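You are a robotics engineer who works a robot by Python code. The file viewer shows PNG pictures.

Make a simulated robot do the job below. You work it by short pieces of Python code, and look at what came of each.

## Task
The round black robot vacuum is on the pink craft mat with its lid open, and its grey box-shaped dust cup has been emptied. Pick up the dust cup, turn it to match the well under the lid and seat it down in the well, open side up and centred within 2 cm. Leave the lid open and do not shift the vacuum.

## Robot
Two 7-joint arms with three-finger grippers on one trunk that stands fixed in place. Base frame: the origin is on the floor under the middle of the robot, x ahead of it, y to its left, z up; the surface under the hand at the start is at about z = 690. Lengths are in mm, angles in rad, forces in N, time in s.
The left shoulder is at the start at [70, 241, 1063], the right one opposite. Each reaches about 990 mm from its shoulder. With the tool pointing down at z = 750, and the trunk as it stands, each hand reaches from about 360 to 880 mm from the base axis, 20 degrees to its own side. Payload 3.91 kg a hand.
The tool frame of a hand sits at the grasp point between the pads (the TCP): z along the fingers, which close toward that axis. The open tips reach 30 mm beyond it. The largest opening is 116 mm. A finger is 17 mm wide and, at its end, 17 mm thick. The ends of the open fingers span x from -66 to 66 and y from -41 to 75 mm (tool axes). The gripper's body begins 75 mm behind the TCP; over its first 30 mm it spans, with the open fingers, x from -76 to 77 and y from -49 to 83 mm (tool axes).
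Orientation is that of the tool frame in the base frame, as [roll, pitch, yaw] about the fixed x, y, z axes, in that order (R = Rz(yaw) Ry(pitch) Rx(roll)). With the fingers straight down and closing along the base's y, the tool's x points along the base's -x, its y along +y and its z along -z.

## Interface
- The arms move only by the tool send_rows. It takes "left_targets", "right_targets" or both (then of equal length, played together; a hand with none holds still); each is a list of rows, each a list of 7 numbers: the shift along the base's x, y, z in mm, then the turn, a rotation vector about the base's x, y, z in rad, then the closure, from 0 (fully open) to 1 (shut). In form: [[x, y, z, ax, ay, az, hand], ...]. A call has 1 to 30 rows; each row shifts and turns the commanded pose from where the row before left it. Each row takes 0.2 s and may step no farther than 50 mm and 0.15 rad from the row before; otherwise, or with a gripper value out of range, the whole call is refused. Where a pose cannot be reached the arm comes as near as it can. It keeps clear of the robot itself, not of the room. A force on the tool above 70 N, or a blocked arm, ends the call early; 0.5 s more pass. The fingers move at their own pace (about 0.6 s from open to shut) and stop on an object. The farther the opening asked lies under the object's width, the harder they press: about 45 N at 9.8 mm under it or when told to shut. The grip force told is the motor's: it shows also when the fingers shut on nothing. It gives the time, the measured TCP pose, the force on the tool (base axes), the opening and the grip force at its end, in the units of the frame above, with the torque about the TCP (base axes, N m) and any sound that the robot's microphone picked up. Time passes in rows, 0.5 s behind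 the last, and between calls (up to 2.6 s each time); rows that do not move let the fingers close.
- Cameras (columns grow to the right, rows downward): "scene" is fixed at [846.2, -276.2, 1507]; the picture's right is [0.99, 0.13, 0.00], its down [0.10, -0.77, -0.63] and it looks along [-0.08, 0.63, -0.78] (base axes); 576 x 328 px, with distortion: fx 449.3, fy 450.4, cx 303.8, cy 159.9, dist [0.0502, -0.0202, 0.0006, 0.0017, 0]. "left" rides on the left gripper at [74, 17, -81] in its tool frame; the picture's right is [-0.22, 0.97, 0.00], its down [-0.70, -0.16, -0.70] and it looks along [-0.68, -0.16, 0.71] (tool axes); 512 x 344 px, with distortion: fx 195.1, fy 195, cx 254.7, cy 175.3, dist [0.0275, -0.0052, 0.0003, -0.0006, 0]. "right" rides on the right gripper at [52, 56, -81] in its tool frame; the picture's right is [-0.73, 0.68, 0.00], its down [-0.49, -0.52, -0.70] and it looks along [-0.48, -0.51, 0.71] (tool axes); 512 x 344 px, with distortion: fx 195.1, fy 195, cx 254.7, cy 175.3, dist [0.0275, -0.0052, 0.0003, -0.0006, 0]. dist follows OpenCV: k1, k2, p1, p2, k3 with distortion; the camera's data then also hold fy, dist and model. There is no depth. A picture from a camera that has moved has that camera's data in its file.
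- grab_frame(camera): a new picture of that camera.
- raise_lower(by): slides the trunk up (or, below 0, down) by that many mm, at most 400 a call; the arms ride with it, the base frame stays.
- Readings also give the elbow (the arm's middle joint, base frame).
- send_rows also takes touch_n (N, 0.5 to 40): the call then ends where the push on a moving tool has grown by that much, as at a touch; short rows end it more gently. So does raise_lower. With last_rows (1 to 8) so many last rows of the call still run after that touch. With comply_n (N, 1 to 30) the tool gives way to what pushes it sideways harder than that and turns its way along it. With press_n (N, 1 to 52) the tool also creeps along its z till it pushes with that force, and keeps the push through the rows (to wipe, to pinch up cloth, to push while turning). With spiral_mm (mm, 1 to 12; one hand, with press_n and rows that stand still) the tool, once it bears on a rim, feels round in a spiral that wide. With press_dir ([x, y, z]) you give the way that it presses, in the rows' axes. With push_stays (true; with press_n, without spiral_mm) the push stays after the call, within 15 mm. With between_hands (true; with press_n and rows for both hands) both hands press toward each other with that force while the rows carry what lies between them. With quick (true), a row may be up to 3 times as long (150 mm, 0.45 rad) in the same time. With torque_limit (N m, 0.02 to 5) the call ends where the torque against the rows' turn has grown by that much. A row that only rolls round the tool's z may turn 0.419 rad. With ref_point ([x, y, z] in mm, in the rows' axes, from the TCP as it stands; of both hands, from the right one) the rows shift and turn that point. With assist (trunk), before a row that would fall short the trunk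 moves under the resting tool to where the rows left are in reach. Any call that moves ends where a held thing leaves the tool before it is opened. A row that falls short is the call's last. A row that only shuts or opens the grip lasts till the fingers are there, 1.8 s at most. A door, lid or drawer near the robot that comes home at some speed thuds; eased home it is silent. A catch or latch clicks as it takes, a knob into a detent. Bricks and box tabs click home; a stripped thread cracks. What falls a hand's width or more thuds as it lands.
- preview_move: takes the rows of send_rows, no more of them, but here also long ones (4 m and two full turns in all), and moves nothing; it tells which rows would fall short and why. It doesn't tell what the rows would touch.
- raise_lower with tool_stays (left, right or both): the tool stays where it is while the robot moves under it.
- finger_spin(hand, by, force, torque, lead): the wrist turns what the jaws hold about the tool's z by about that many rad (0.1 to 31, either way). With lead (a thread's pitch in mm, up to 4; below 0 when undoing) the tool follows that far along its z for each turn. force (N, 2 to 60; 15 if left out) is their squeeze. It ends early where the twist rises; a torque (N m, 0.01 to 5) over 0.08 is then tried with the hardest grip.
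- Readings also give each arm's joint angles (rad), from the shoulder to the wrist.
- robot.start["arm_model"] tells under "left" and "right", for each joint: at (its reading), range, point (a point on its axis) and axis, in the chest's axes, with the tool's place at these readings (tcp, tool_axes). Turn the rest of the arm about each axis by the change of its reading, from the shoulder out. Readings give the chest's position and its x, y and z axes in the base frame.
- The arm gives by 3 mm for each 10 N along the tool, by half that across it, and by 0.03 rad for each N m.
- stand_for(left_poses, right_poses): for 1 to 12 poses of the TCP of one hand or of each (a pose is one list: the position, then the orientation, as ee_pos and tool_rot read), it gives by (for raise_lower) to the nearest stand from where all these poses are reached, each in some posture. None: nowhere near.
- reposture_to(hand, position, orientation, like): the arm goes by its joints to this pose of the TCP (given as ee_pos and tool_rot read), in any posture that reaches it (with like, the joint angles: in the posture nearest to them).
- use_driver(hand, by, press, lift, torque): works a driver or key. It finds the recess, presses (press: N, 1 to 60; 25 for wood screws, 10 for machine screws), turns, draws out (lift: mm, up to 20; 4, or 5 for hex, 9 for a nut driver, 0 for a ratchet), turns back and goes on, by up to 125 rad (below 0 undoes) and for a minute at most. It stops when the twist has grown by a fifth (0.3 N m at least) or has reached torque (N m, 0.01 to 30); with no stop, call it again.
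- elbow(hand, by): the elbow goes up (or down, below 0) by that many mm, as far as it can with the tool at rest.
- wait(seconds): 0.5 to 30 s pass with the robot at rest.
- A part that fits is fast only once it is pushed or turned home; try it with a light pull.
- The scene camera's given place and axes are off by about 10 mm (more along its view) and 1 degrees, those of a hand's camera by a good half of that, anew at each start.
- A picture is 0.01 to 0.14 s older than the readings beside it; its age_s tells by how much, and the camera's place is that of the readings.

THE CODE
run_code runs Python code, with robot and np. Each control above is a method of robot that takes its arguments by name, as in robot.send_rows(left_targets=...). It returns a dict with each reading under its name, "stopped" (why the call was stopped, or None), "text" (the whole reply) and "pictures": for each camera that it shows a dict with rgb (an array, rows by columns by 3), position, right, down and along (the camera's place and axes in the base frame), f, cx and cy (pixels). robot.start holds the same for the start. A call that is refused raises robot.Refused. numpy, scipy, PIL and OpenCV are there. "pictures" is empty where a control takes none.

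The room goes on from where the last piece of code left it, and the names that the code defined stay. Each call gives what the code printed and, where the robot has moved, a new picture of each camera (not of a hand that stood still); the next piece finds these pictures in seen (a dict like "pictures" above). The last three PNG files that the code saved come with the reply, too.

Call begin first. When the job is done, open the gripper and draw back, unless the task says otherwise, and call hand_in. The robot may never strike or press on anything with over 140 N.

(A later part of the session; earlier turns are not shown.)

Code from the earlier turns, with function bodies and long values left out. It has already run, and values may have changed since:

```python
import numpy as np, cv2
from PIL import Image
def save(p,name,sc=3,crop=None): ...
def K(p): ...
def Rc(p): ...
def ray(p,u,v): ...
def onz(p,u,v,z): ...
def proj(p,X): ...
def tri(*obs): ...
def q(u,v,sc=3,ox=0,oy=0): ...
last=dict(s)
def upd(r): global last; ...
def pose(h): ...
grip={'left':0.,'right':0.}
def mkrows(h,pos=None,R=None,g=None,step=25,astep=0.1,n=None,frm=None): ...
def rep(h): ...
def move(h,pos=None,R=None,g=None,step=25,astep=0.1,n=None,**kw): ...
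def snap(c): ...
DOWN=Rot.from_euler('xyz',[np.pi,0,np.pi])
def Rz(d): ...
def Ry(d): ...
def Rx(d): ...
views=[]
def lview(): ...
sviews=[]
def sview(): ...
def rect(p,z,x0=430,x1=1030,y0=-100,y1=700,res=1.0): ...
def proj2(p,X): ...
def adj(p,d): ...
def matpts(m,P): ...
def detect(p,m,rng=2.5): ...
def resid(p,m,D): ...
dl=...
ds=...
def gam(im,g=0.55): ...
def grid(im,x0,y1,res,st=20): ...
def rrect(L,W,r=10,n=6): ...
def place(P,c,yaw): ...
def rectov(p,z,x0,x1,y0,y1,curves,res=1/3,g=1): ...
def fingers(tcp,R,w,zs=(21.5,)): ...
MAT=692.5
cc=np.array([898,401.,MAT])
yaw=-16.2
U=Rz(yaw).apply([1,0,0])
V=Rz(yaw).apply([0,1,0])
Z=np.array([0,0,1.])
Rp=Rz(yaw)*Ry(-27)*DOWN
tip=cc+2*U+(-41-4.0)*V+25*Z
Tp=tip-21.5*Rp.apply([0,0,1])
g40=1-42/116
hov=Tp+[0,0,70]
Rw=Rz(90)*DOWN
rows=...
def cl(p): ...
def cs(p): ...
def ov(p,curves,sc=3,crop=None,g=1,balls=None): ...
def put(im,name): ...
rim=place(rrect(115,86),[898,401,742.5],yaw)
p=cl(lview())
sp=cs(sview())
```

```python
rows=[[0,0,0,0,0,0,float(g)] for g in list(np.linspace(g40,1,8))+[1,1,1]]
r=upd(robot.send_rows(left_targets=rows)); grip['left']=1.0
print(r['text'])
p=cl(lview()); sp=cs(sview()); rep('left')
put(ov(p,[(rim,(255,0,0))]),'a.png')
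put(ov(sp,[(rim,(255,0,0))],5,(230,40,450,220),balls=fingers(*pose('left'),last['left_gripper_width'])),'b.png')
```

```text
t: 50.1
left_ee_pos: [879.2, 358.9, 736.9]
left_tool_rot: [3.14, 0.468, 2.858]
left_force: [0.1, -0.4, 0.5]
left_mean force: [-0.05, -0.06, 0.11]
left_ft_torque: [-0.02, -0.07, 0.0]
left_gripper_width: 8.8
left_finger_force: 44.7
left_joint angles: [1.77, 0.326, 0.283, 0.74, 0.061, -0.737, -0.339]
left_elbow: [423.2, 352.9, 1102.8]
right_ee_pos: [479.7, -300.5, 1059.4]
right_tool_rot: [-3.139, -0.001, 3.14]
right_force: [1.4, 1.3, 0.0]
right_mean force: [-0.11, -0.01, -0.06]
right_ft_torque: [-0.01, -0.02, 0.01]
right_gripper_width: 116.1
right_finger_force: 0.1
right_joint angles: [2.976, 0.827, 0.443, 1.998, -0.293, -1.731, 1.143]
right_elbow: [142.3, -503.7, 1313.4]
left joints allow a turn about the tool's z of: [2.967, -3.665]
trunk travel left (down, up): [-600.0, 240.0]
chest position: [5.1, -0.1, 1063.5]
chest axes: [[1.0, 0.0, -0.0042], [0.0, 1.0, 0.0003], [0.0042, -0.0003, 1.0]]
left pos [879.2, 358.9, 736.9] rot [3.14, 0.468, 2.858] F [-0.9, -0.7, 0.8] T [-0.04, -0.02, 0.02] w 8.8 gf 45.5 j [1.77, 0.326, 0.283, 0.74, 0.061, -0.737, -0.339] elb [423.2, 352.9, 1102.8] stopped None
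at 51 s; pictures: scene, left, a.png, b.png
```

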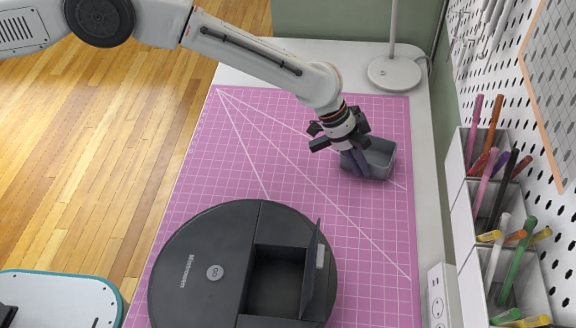

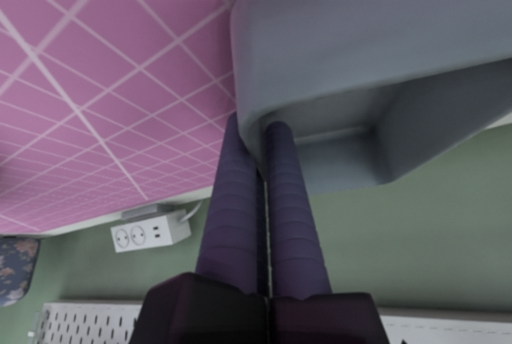

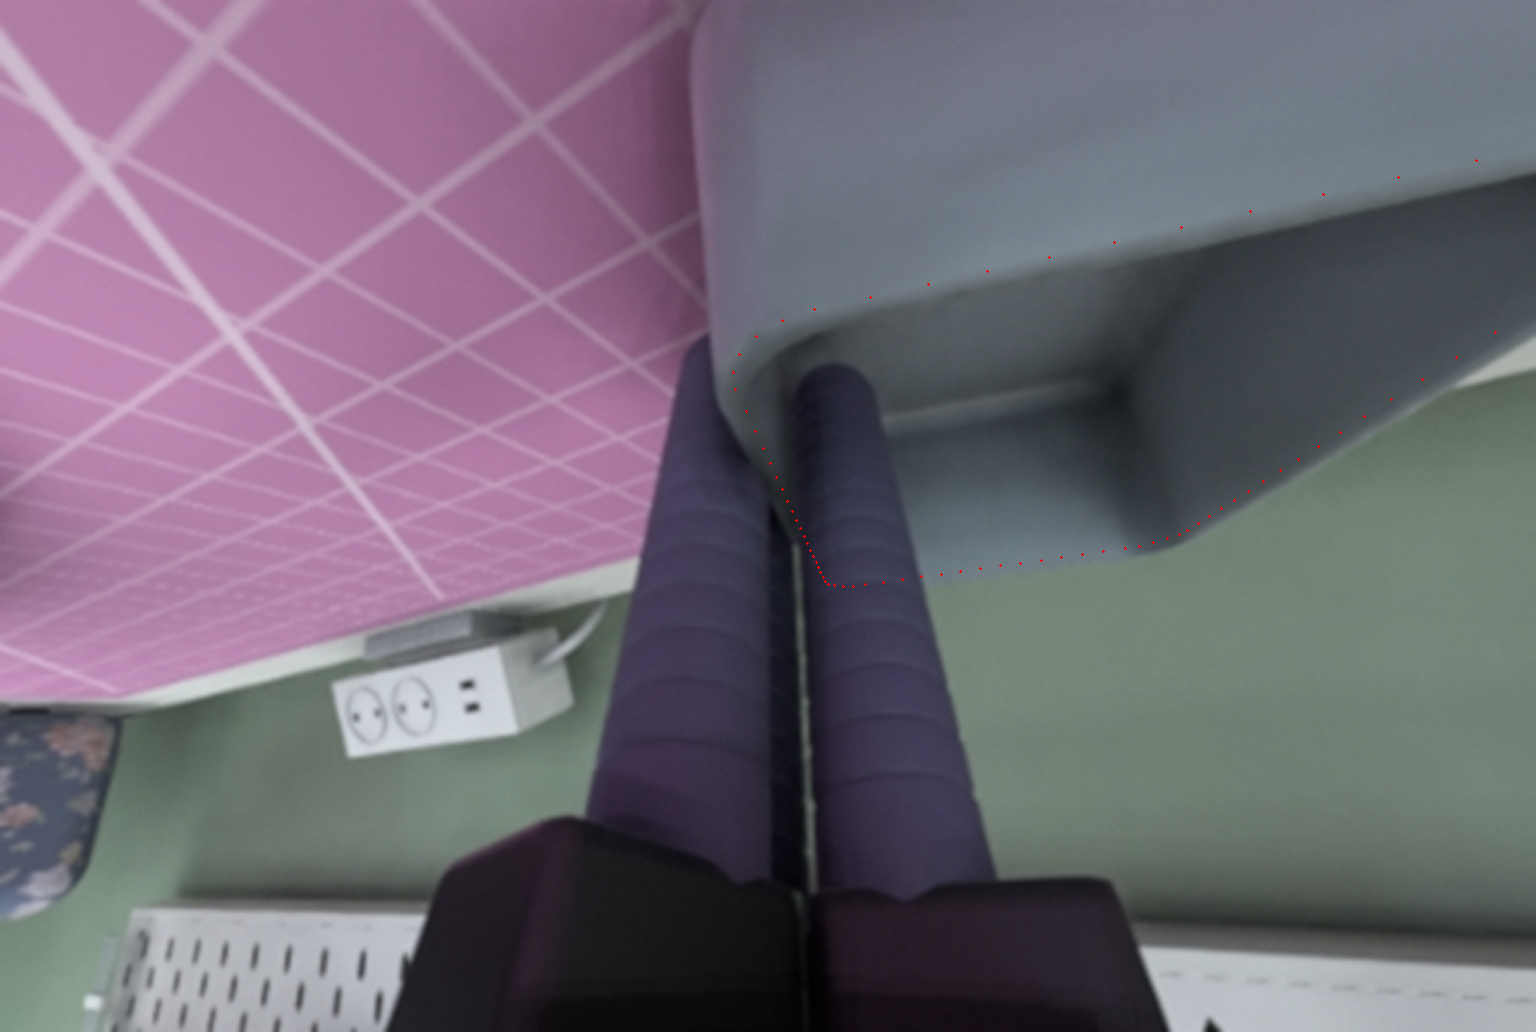

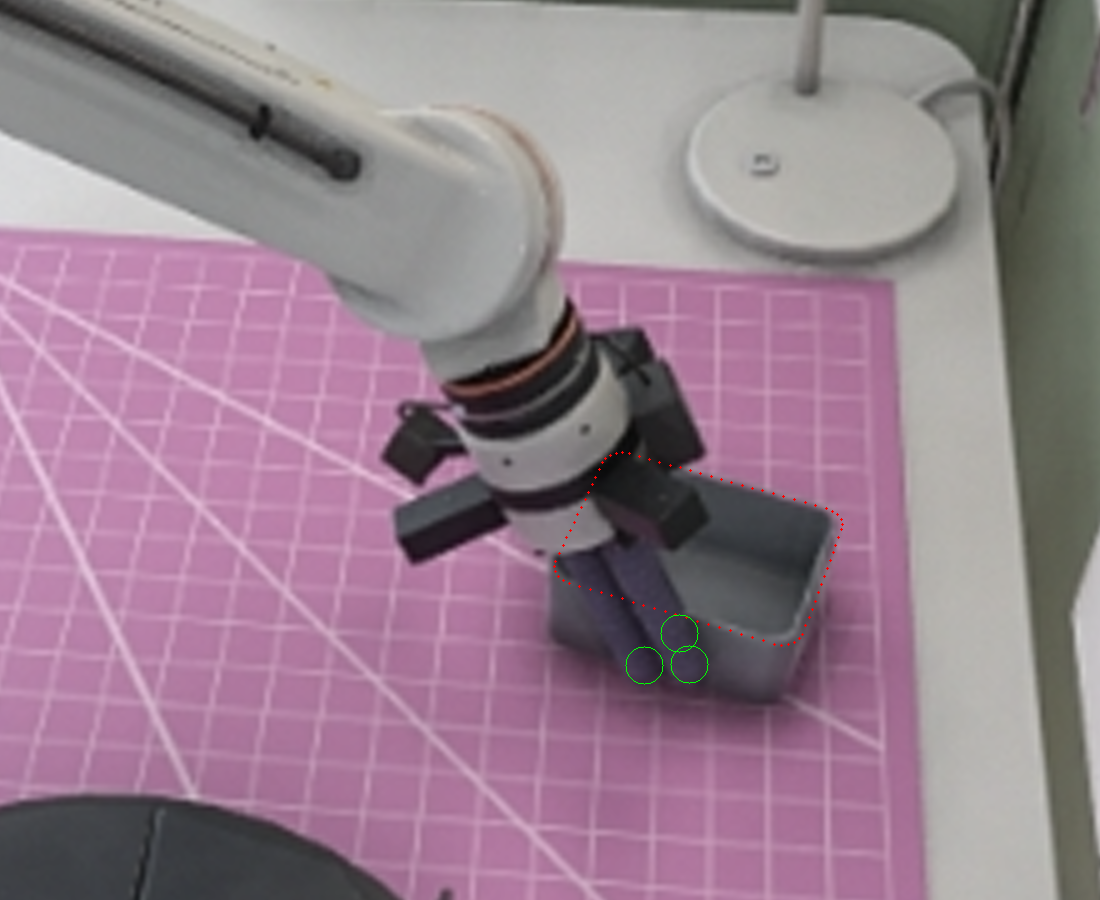

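```python
pA=views[-1]; sA=sviews[-1]
def rel(h,d,n,g=None,rv=(0,0,0),**kw):
    if g is not None: grip[h]=g
    r=upd(robot.send_rows(**{h+'_targets':[[*[float(a)/n for a in d],*[float(a)/n for a in rv],float(grip[h])]]*n},**kw))
    if r['stopped']: print(r['text'])
    rep(h); return r
r=rel('left',[0,0,8],4)
r=upd(robot.wait(seconds=1.5)); print(r['left_mean force'])
pB=lview(); sB=sview()
save(np.hstack([pA['rgb'],pB['rgb']]),'a.png',1.7)
save(np.hstack([sA['rgb'][90:200,300:420],sB['rgb'][90:200,300:420]]),'b.png',6)
```

```text
left pos [877.7, 359.4, 743.6] rot [3.14, 0.471, 2.857] F [-0.7, 0.3, -1.1] T [-0.01, -0.01, 0.0] w 8.8 gf 45.1 j [1.791, 0.328, 0.278, 0.757, 0.059, -0.74, -0.333] elb [420.0, 349.5, 1110.6] stopped None
[-0.09, 0.18, -0.4]
at 54 s; pictures: scene, left, a.png, b.png
```

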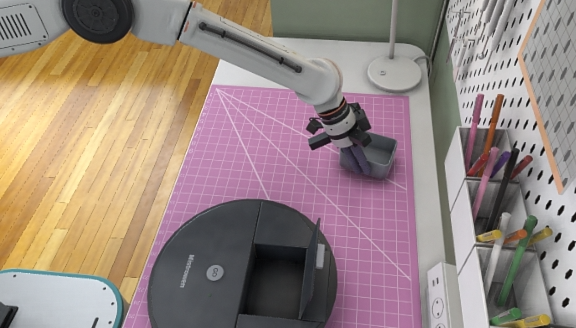

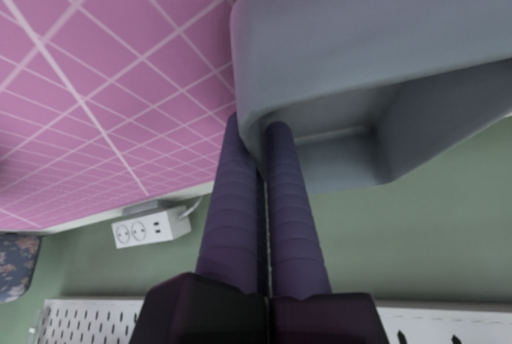

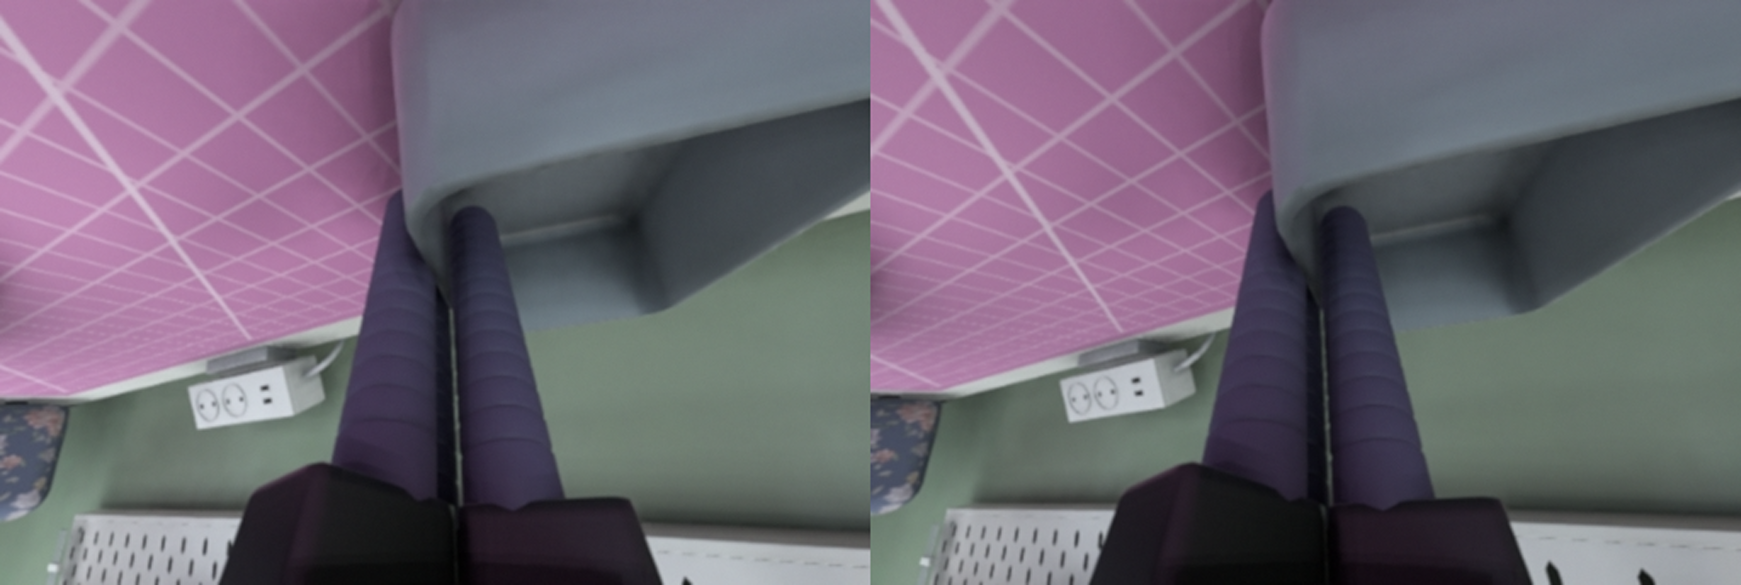

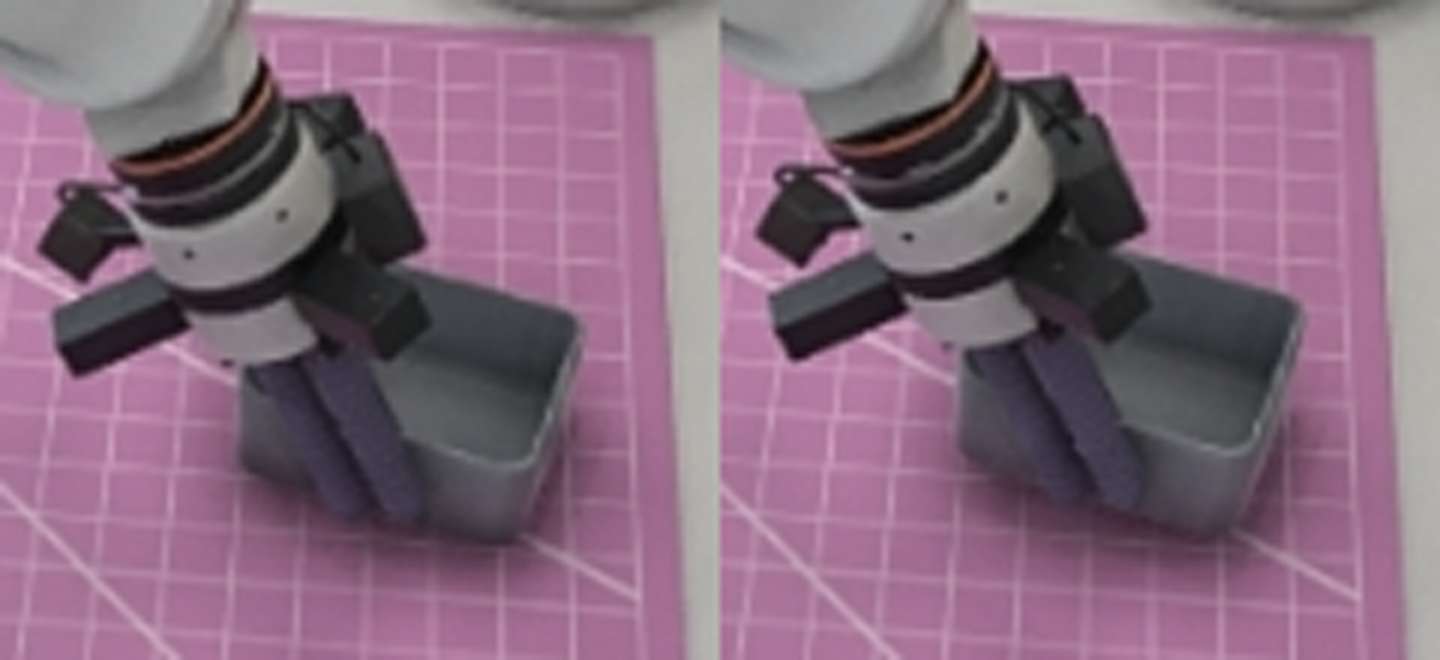

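```python
r=rel('left',[0,0,7],2)
r=rel('left',[-200,10,0],20)
pB=lview(); sB=sview()
save(np.hstack([pA['rgb'],pB['rgb']]),'a.png',1.7)
save(sB['rgb'][60:260,170:420],'b.png',4)
```

```text
left pos [877.9, 358.0, 750.6] rot [3.139, 0.466, 2.855] F [0.2, -0.3, -0.5] T [-0.02, 0.03, 0.02] w 8.5 gf 44.0 j [1.806, 0.328, 0.274, 0.766, 0.059, -0.747, -0.326] elb [420.1, 350.5, 1117.0] stopped None
left pos [678.6, 369.1, 751.3] rot [3.139, 0.468, 2.855] F [0.7, -0.6, -0.6] T [-0.02, 0.02, -0.01] w 8.5 gf 44.7 j [2.313, 0.49, 0.009, 1.733, -0.157, -0.173, -0.48] elb [330.2, 415.5, 1260.9] stopped None
at 60 s; pictures: scene, left, a.png, b.png
```

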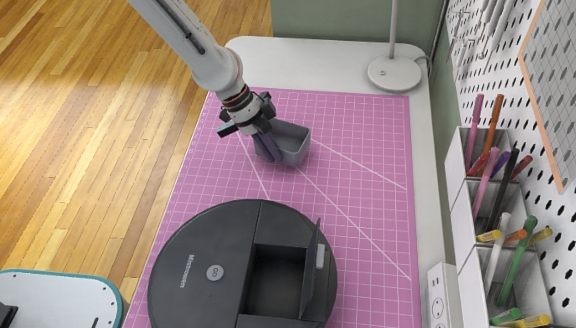

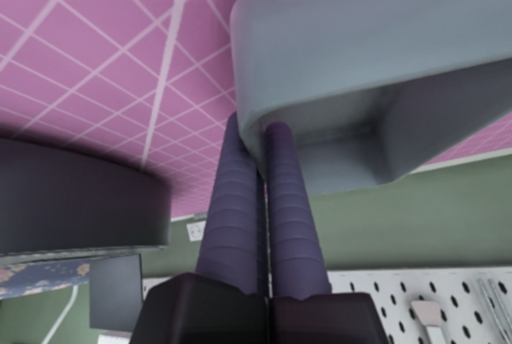

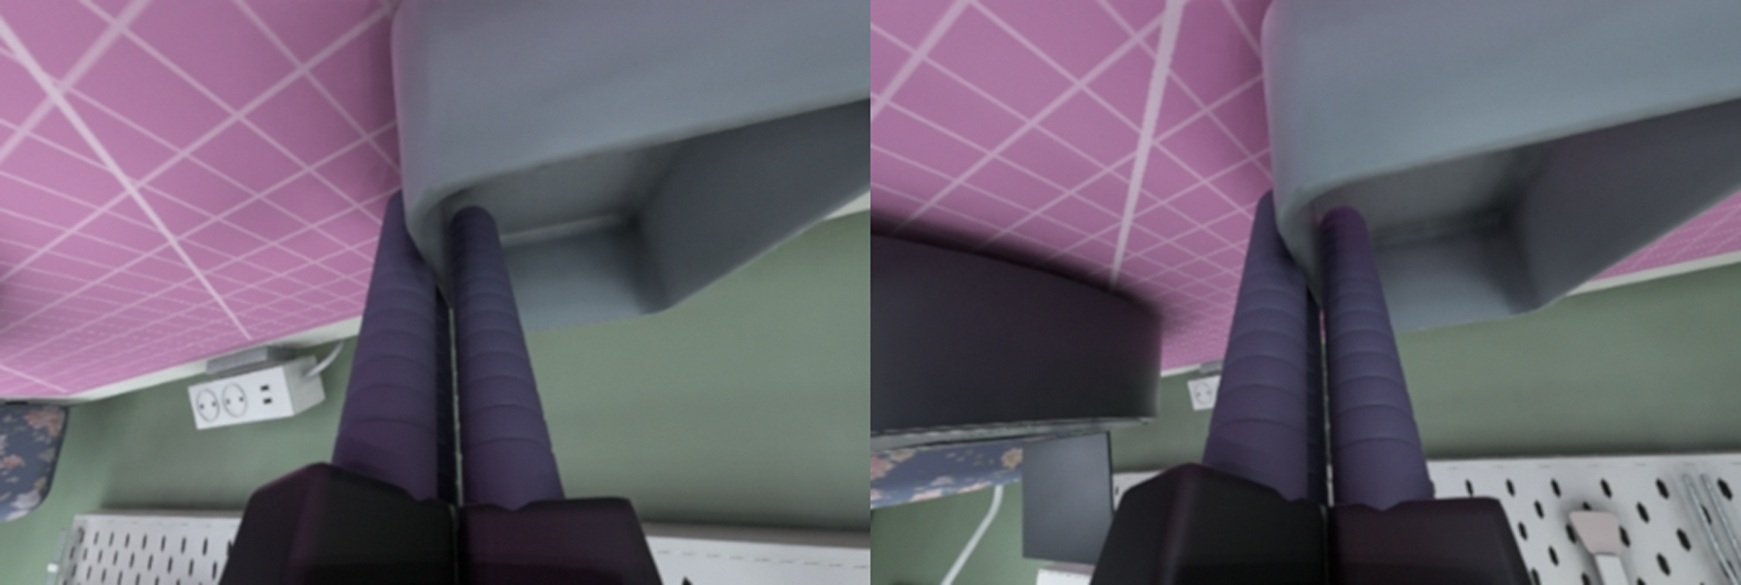

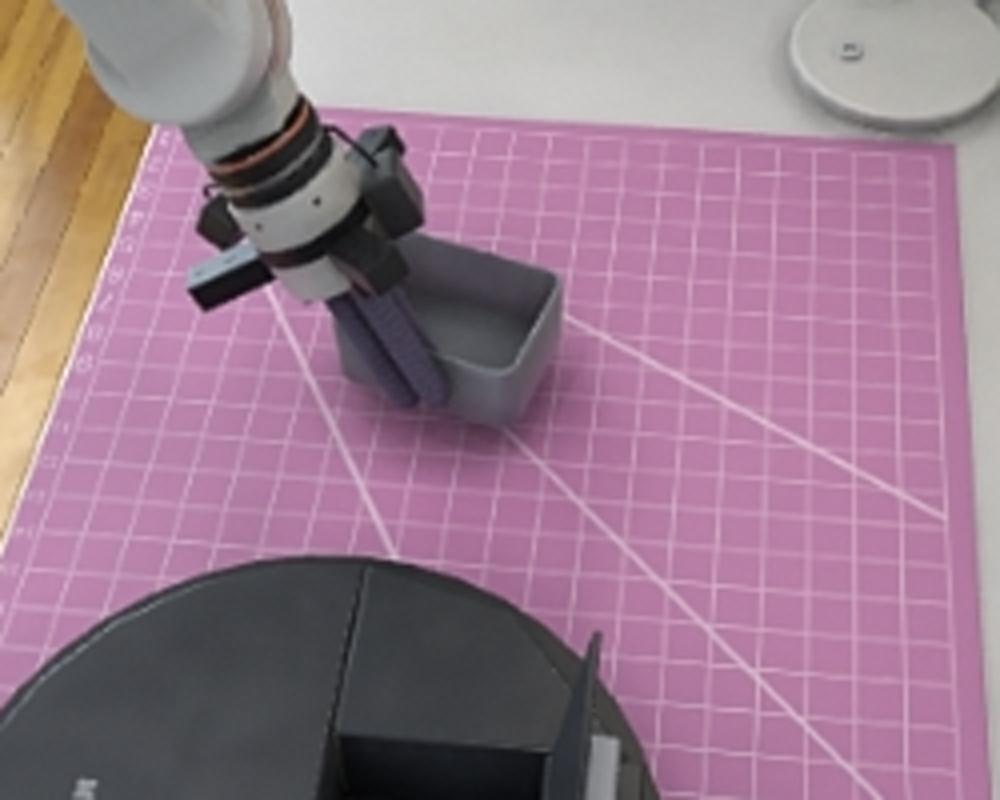

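```python
r=rel('left',[0,0,-10],4)
r=rel('left',[0,0,-7],14,touch_n=2.5)
r=upd(robot.wait(seconds=0.8)); print(r['left_mean force'],r['left_ee_pos'])
```

```text
left pos [677.2, 368.2, 740.8] rot [3.141, 0.469, 2.858] F [-0.2, 0.0, -0.3] T [-0.06, 0.05, 0.01] w 8.5 gf 44.7 j [2.288, 0.496, 0.016, 1.726, -0.162, -0.157, -0.487] elb [337.6, 418.0, 1253.1] stopped None
t: 64.1
left_ee_pos: [678.3, 369.0, 735.4]
left_tool_rot: [3.14, 0.471, 2.858]
left_force: [1.0, -0.3, 0.9]
left_ft_torque: [-0.06, -0.01, 0.0]
left_gripper_width: 8.5
left_finger_force: 45.1
left_joint angles: [2.278, 0.499, 0.019, 1.724, -0.168, -0.147, -0.492]
left_elbow: [337.9, 417.7, 1249.9]
right_ee_pos: [479.9, -300.3, 1059.5]
right_tool_rot: [-3.139, -0.001, 3.14]
right_force: [-0.7, -0.3, 0.7]
right_ft_torque: [0.0, 0.01, 0.01]
right_gripper_width: 116.1
right_finger_force: 0.0
right_joint angles: [2.972, 0.826, 0.443, 1.995, -0.293, -1.73, 1.141]
right_elbow: [141.7, -504.0, 1316.6]
left joints allow a turn about the tool's z of: [3.491, -4.538]
trunk travel left (down, up): [-600.0, 240.0]
chest position: [4.4, 0.2, 1063.5]
chest axes: [[1.0, 0.0, -0.0036], [0.0, 1.0, 0.0], [0.0036, 0.0, 1.0]]
stopped in row 14 (left hand): the force on the tool changed by as much as was asked; the commanded pose now lies on the row's line, as far along as the tool got
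left pos [678.3, 369.0, 735.4] rot [3.14, 0.471, 2.858] F [1.0, -0.3, 0.9] T [-0.06, -0.01, 0.0] w 8.5 gf 45.1 j [2.278, 0.499, 0.019, 1.724, -0.168, -0.147, -0.492] elb [337.9, 417.7, 1249.9] stopped stopped in row 14 (left hand): the force on the tool changed by as much as was asked; the commanded pose now lies on the row's line, as far along as the tool got
[-0.14, -0.04, 0.52] [678.3, 369.0, 735.4]
at 65 s; pictures: scene, left
```

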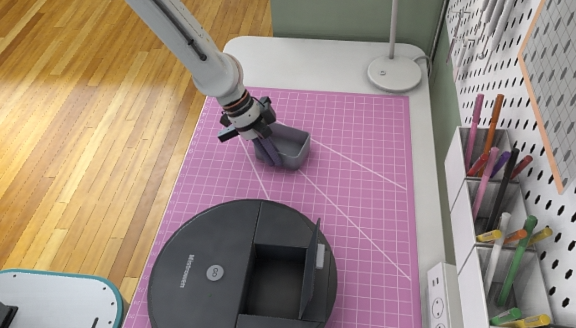

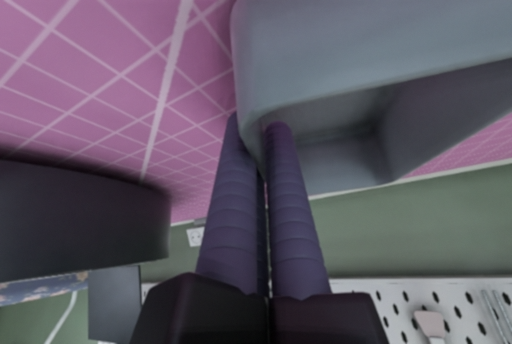

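```python
g36=1-36/116
rows=[[0,0,0,0,0,0,float(g)] for g in list(np.linspace(0.92,g36,5))+[g36]*2]
r=upd(robot.send_rows(left_targets=rows)); grip['left']=g36; rep('left')
r=rel('left',[0,0,80],8)
r=move('left',[640,430,850],Rz(-16.2)*DOWN)
p1=cl(lview()); sp=cs(sview()); rep('left')
cc2=np.array([697.3,411.1,742.5])
cv=[(place(rrect(115,86),cc2,yaw),(255,0,0))]
put(np.hstack([rectov(p,742.5,610,790,330,500,cv,res=1/4) for p in (sp,p1)]),'a.png')
```

```text
left pos [678.5, 368.9, 735.0] rot [-3.141, 0.467, 2.86] F [0.0, 0.6, 1.0] T [0.01, 0.04, 0.01] w 35.9 gf 0.0 j [2.276, 0.497, 0.021, 1.721, -0.164, -0.155, -0.489] elb [338.9, 416.6, 1248.7] stopped None
left pos [677.2, 367.9, 817.6] rot [-3.141, 0.467, 2.86] F [0.5, 0.1, 0.7] T [-0.02, -0.02, 0.02] w 35.9 gf 0.0 j [2.461, 0.461, -0.03, 1.77, -0.119, -0.293, -0.422] elb [303.8, 406.5, 1299.2] stopped None
left pos [640.6, 431.0, 849.2] rot [-3.137, -0.001, 2.857] F [-0.8, -0.3, 0.3] T [0.0, 0.02, 0.01] w 35.9 gf 0.2 j [2.421, 0.342, -0.122, 1.511, 0.054, -1.018, -0.19] elb [320.4, 369.2, 1303.0] stopped None
left pos [640.7, 430.9, 849.1] rot [-3.139, -0.001, 2.857] F [0.6, -0.6, 0.4] T [0.0, -0.01, 0.0] w 35.9 gf 0.0 j [2.421, 0.342, -0.122, 1.51, 0.054, -1.018, -0.19] elb [325.1, 367.7, 1301.6] stopped None
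at 71 s; pictures: scene, left, a.png
```

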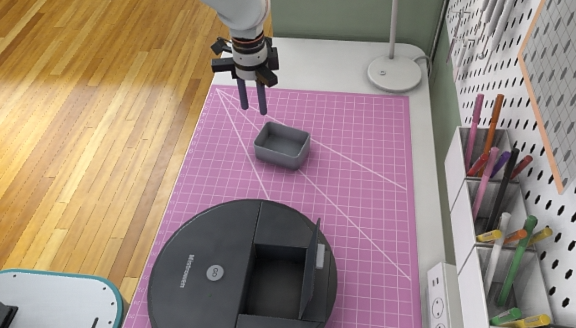

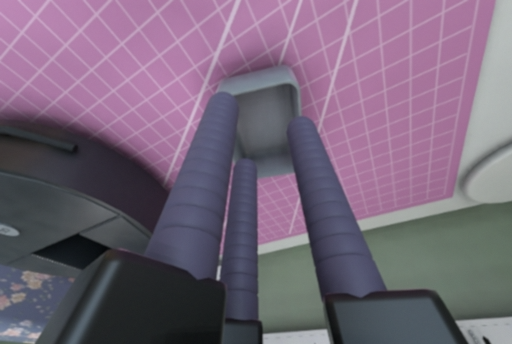

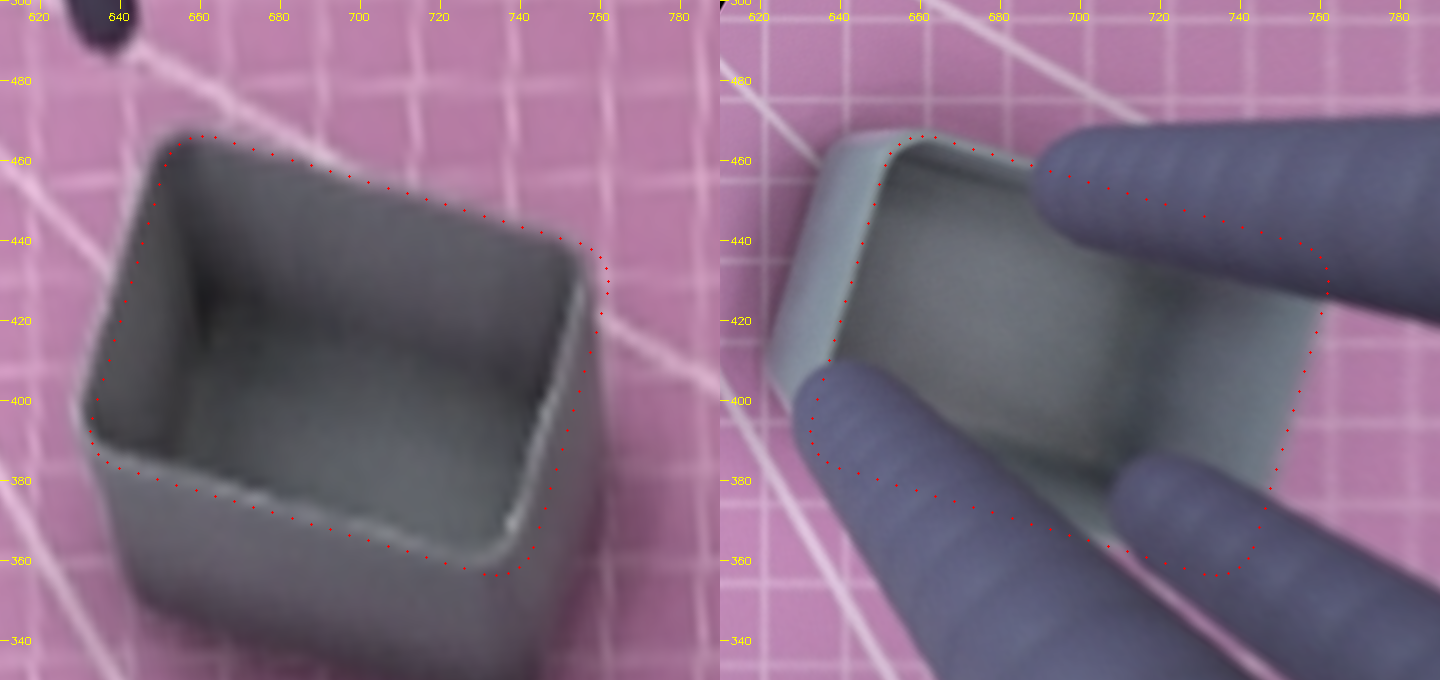

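```python
cc2=np.array([694.8,412.0,743.]); yaw2=-15.8
U=Rz(yaw2).apply([1,0,0]); V=Rz(yaw2).apply([0,1,0])
Rg=Rz(yaw2)*DOWN
Tg=cc2-10.3*V; Tg[2]=746
r=move('left',[Tg[0]-25,Tg[1]+10,830],Rg,g=0.1); r=rel('left',[0,0,0],3)
p1=cl(lview())
r=move('left',[Tg[0],Tg[1],795],Rg,g=g36,step=10); r=rel('left',[0,0,0],2)
p2=cl(lview()); sp=cs(sview()); rep('left')
cv=[(place(rrect(115,86),cc2,yaw2),(255,0,0))]
put(np.hstack([rectov(p,743,610,790,330,500,cv,res=1/4) for p in (p1,p2)]),'a.png')
put(ov(sp,cv,5,(200,40,400,200),balls=fingers(*pose('left'),last['left_gripper_width'])),'b.png')
```

```text
left pos [666.8, 412.3, 829.3] rot [3.139, 0.006, 2.868] F [0.4, 0.5, -0.1] T [0.03, 0.01, 0.0] w 104.5 gf 0.1 j [2.332, 0.311, -0.082, 1.431, 0.075, -1.014, -0.161] elb [347.8, 356.1, 1283.5] stopped None
left pos [666.9, 412.4, 829.4] rot [3.139, 0.006, 2.868] F [-0.5, 0.6, -0.3] T [0.02, 0.02, 0.02] w 104.5 gf 0.0 j [2.332, 0.311, -0.082, 1.431, 0.075, -1.012, -0.161] elb [347.8, 356.1, 1283.5] stopped None
left pos [692.0, 402.3, 795.0] rot [-3.141, -0.002, 2.866] F [0.1, 0.8, 0.2] T [0.0, -0.01, -0.03] w 35.9 gf 0.3 j [2.211, 0.291, -0.045, 1.321, 0.093, -1.019, -0.148] elb [374.6, 347.8, 1249.5] stopped None
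left pos [692.0, 402.2, 794.9] rot [3.141, -0.002, 2.866] F [0.5, -0.1, -0.6] T [0.01, -0.02, 0.02] w 35.9 gf 0.0 j [2.211, 0.291, -0.045, 1.321, 0.093, -1.018, -0.148] elb [374.6, 347.8, 1249.5] stopped None
left pos [691.9, 402.2, 794.9] rot [3.141, -0.002, 2.866] F [0.4, -0.2, -0.5] T [0.0, 0.0, 0.01] w 35.9 gf 0.1 j [2.211, 0.291, -0.045, 1.321, 0.093, -1.018, -0.148] elb [374.6, 347.8, 1249.5] stopped None
at 76 s; pictures: scene, left, a.png, b.png
```

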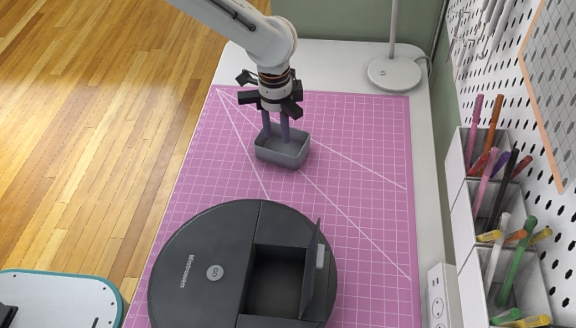

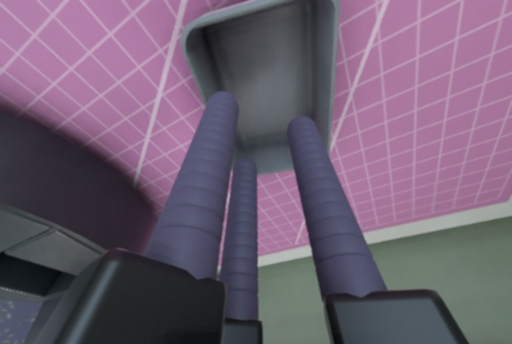

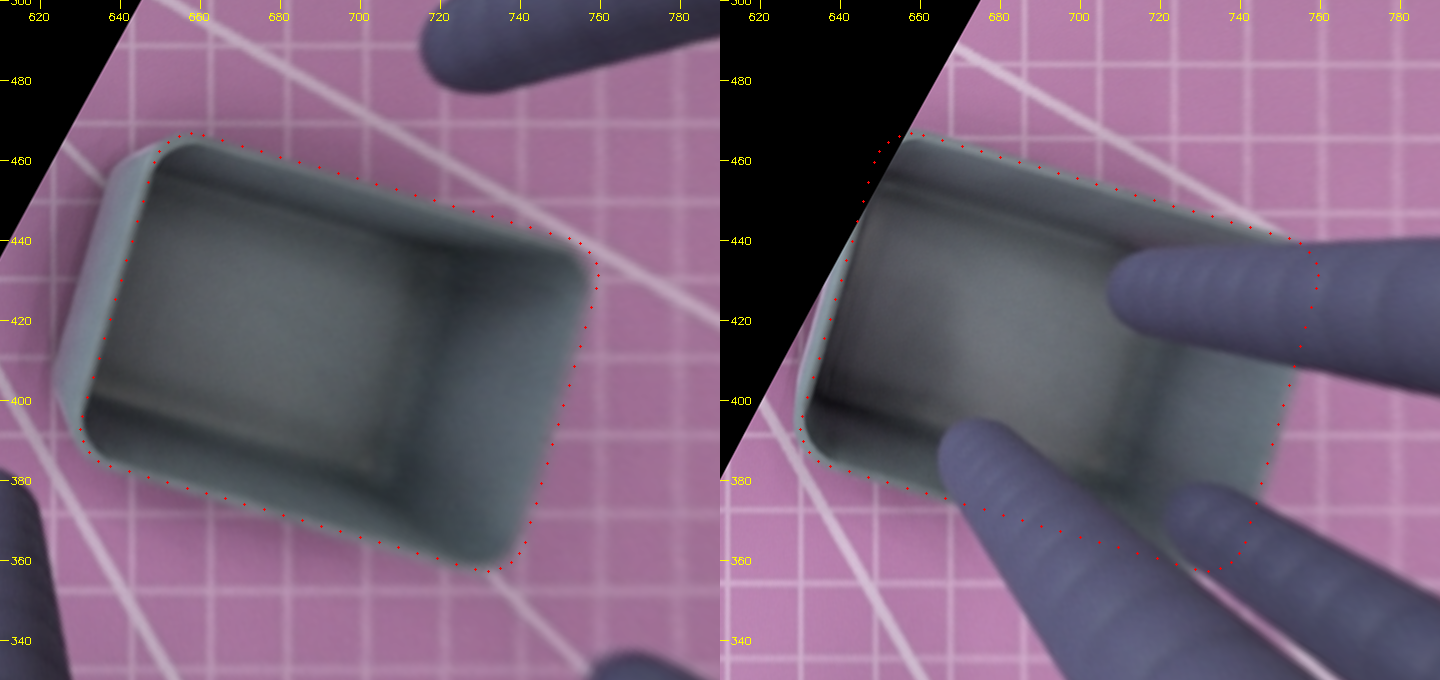

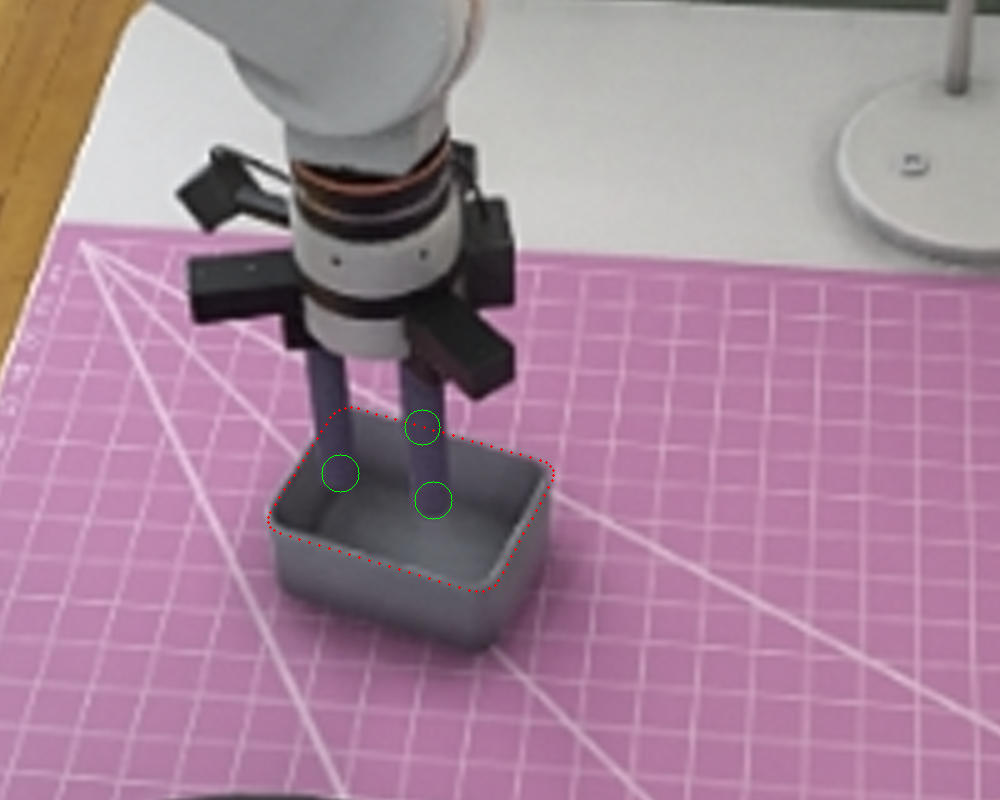

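```python
r=move('left',[691.3,402.2,746],Rg,step=5,touch_n=4)
for w in (54,60,64,68,72):
    r=rel('left',[0,0,0],4,g=1-w/116); print('  asked',w,r.get('left_mean force'))
    if abs(r['left_finger_force'])>12: break
p2=cl(lview()); sp=cs(sview())
cv=[(place(rrect(115,86),[694,412,743],yaw2),(255,0,0))]
put(ov(p2,cv),'a.png')
put(ov(sp,cv,5,(200,40,400,200),balls=fingers(*pose('left'),last['left_gripper_width'])),'b.png')
```

```text
left pos [691.2, 404.2, 745.2] rot [-3.141, -0.002, 2.866] F [0.0, -0.2, -0.4] T [-0.01, 0.02, 0.0] w 35.9 gf 0.1 j [2.121, 0.298, -0.035, 1.299, 0.073, -0.937, -0.18] elb [389.0, 349.9, 1224.4] stopped None
left pos [691.1, 403.8, 745.3] rot [-3.141, -0.002, 2.866] F [0.2, 0.4, 0.4] T [0.01, -0.03, -0.01] w 53.9 gf 0.0 j [2.121, 0.298, -0.035, 1.299, 0.075, -0.939, -0.178] elb [389.0, 349.9, 1224.4] stopped None
  asked 54 [-0.04, -0.08, 0.18]
left pos [691.4, 403.0, 745.8] rot [-3.141, -0.004, 2.866] F [-0.6, -0.3, 0.8] T [0.0, -0.03, 0.0] w 59.8 gf 0.2 j [2.119, 0.297, -0.035, 1.297, 0.075, -0.941, -0.178] elb [391.4, 350.6, 1220.5] stopped None
  asked 60 [0.16, -0.14, -0.13]
left pos [691.2, 403.4, 745.8] rot [3.141, -0.006, 2.867] F [0.7, -0.7, 0.8] T [0.02, -0.02, 0.0] w 64.0 gf 0.0 j [2.119, 0.298, -0.035, 1.297, 0.075, -0.942, -0.178] elb [389.3, 348.9, 1217.9] stopped None
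  asked 64 [-0.17, 0.06, -0.08]
left pos [690.9, 403.1, 745.7] rot [3.14, 0.0, 2.867] F [0.1, 0.1, -0.7] T [0.0, -0.03, -0.03] w 67.5 gf 0.0 j [2.124, 0.297, -0.037, 1.307, 0.072, -0.927, -0.182] elb [386.1, 353.1, 1218.6] stopped None
  asked 68 [-0.1, 0.22, -0.38]
left pos [690.9, 402.9, 745.6] rot [3.14, 0.0, 2.867] F [-0.8, 0.0, -0.1] T [0.03, -0.03, 0.02] w 68.0 gf 0.0 j [2.124, 0.297, -0.037, 1.306, 0.072, -0.927, -0.18] elb [387.8, 352.4, 1218.5] stopped None
  asked 72 [-0.06, -0.02, 0.01]
at 89 s; pictures: scene, left, a.png, b.png
```

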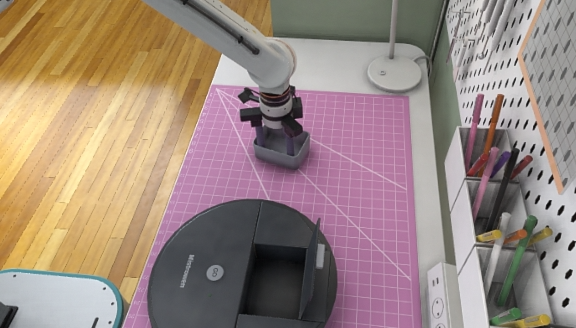

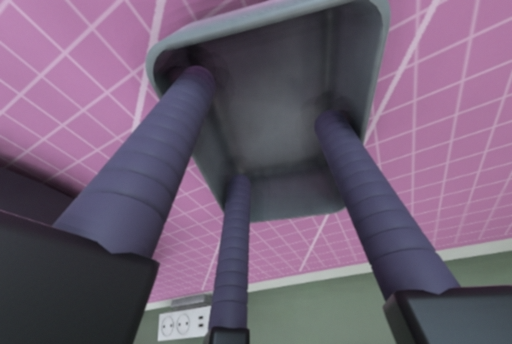

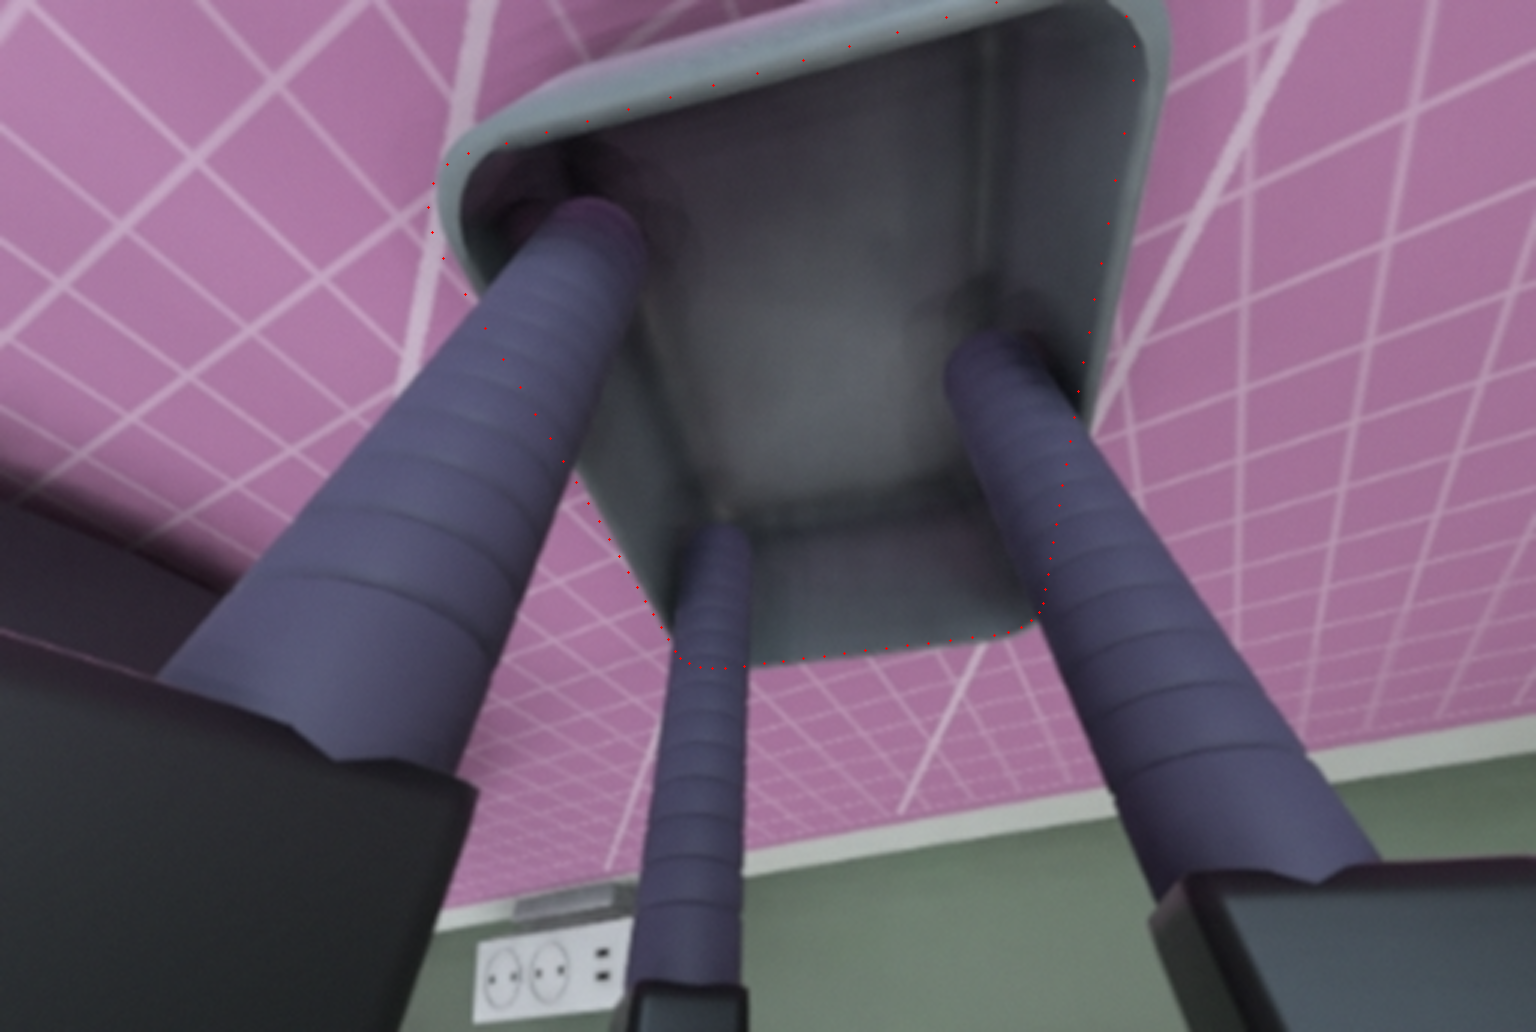

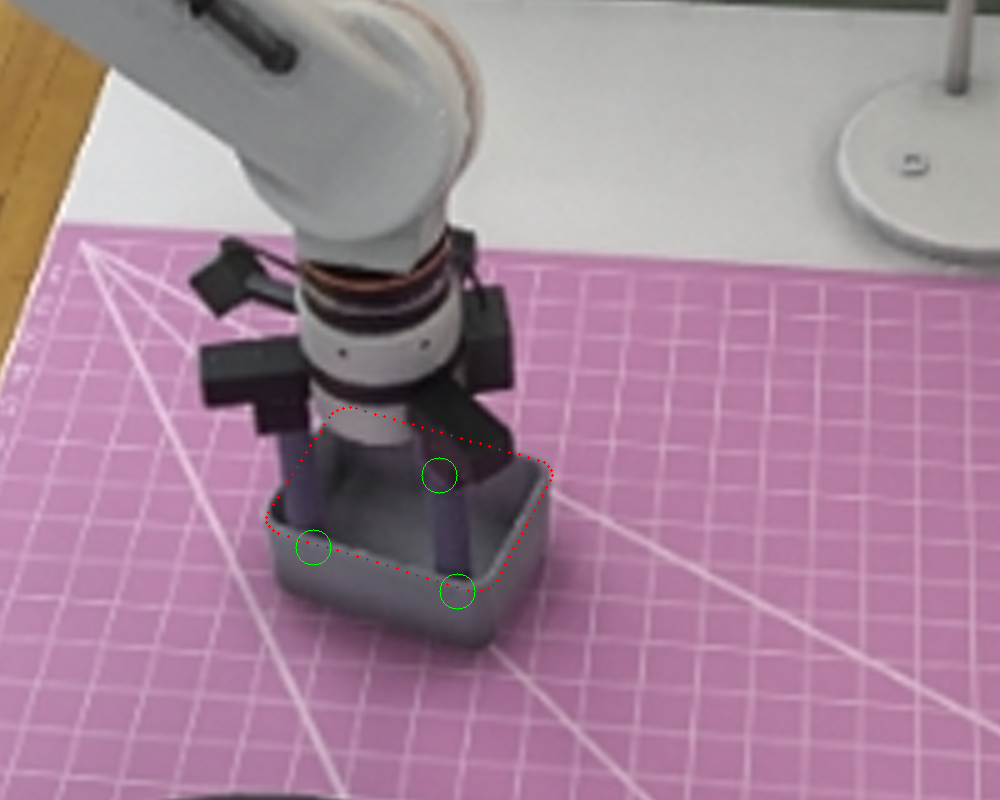

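```python
pA=views[-1]; sA=sviews[-1]
r=rel('left',[0,0,10],4)
r=upd(robot.wait(seconds=3)); print(r['left_mean force'])
pB=lview(); sB=sview(); rep('left')
save(np.hstack([pA['rgb'],pB['rgb']]),'a.png',1.7)
save(np.hstack([sA['rgb'][80:190,225:345],sB['rgb'][80:190,225:345]]),'b.png',6)
```

```text
left pos [692.1, 402.8, 757.5] rot [3.14, 0.0, 2.867] F [0.4, 0.8, -0.7] T [0.02, 0.02, 0.02] w 68.0 gf 0.0 j [2.142, 0.297, -0.038, 1.306, 0.077, -0.949, -0.175] elb [384.1, 352.4, 1226.6] stopped None
[-0.02, 0.08, -0.56]
left pos [692.1, 402.8, 757.0] rot [3.14, -0.002, 2.867] F [0.2, 0.9, -0.1] T [-0.02, -0.01, -0.03] w 68.0 gf 0.0 j [2.14, 0.297, -0.037, 1.306, 0.077, -0.949, -0.173] elb [384.1, 352.4, 1226.6] stopped None
at 93 s; pictures: scene, left, a.png, b.png
```

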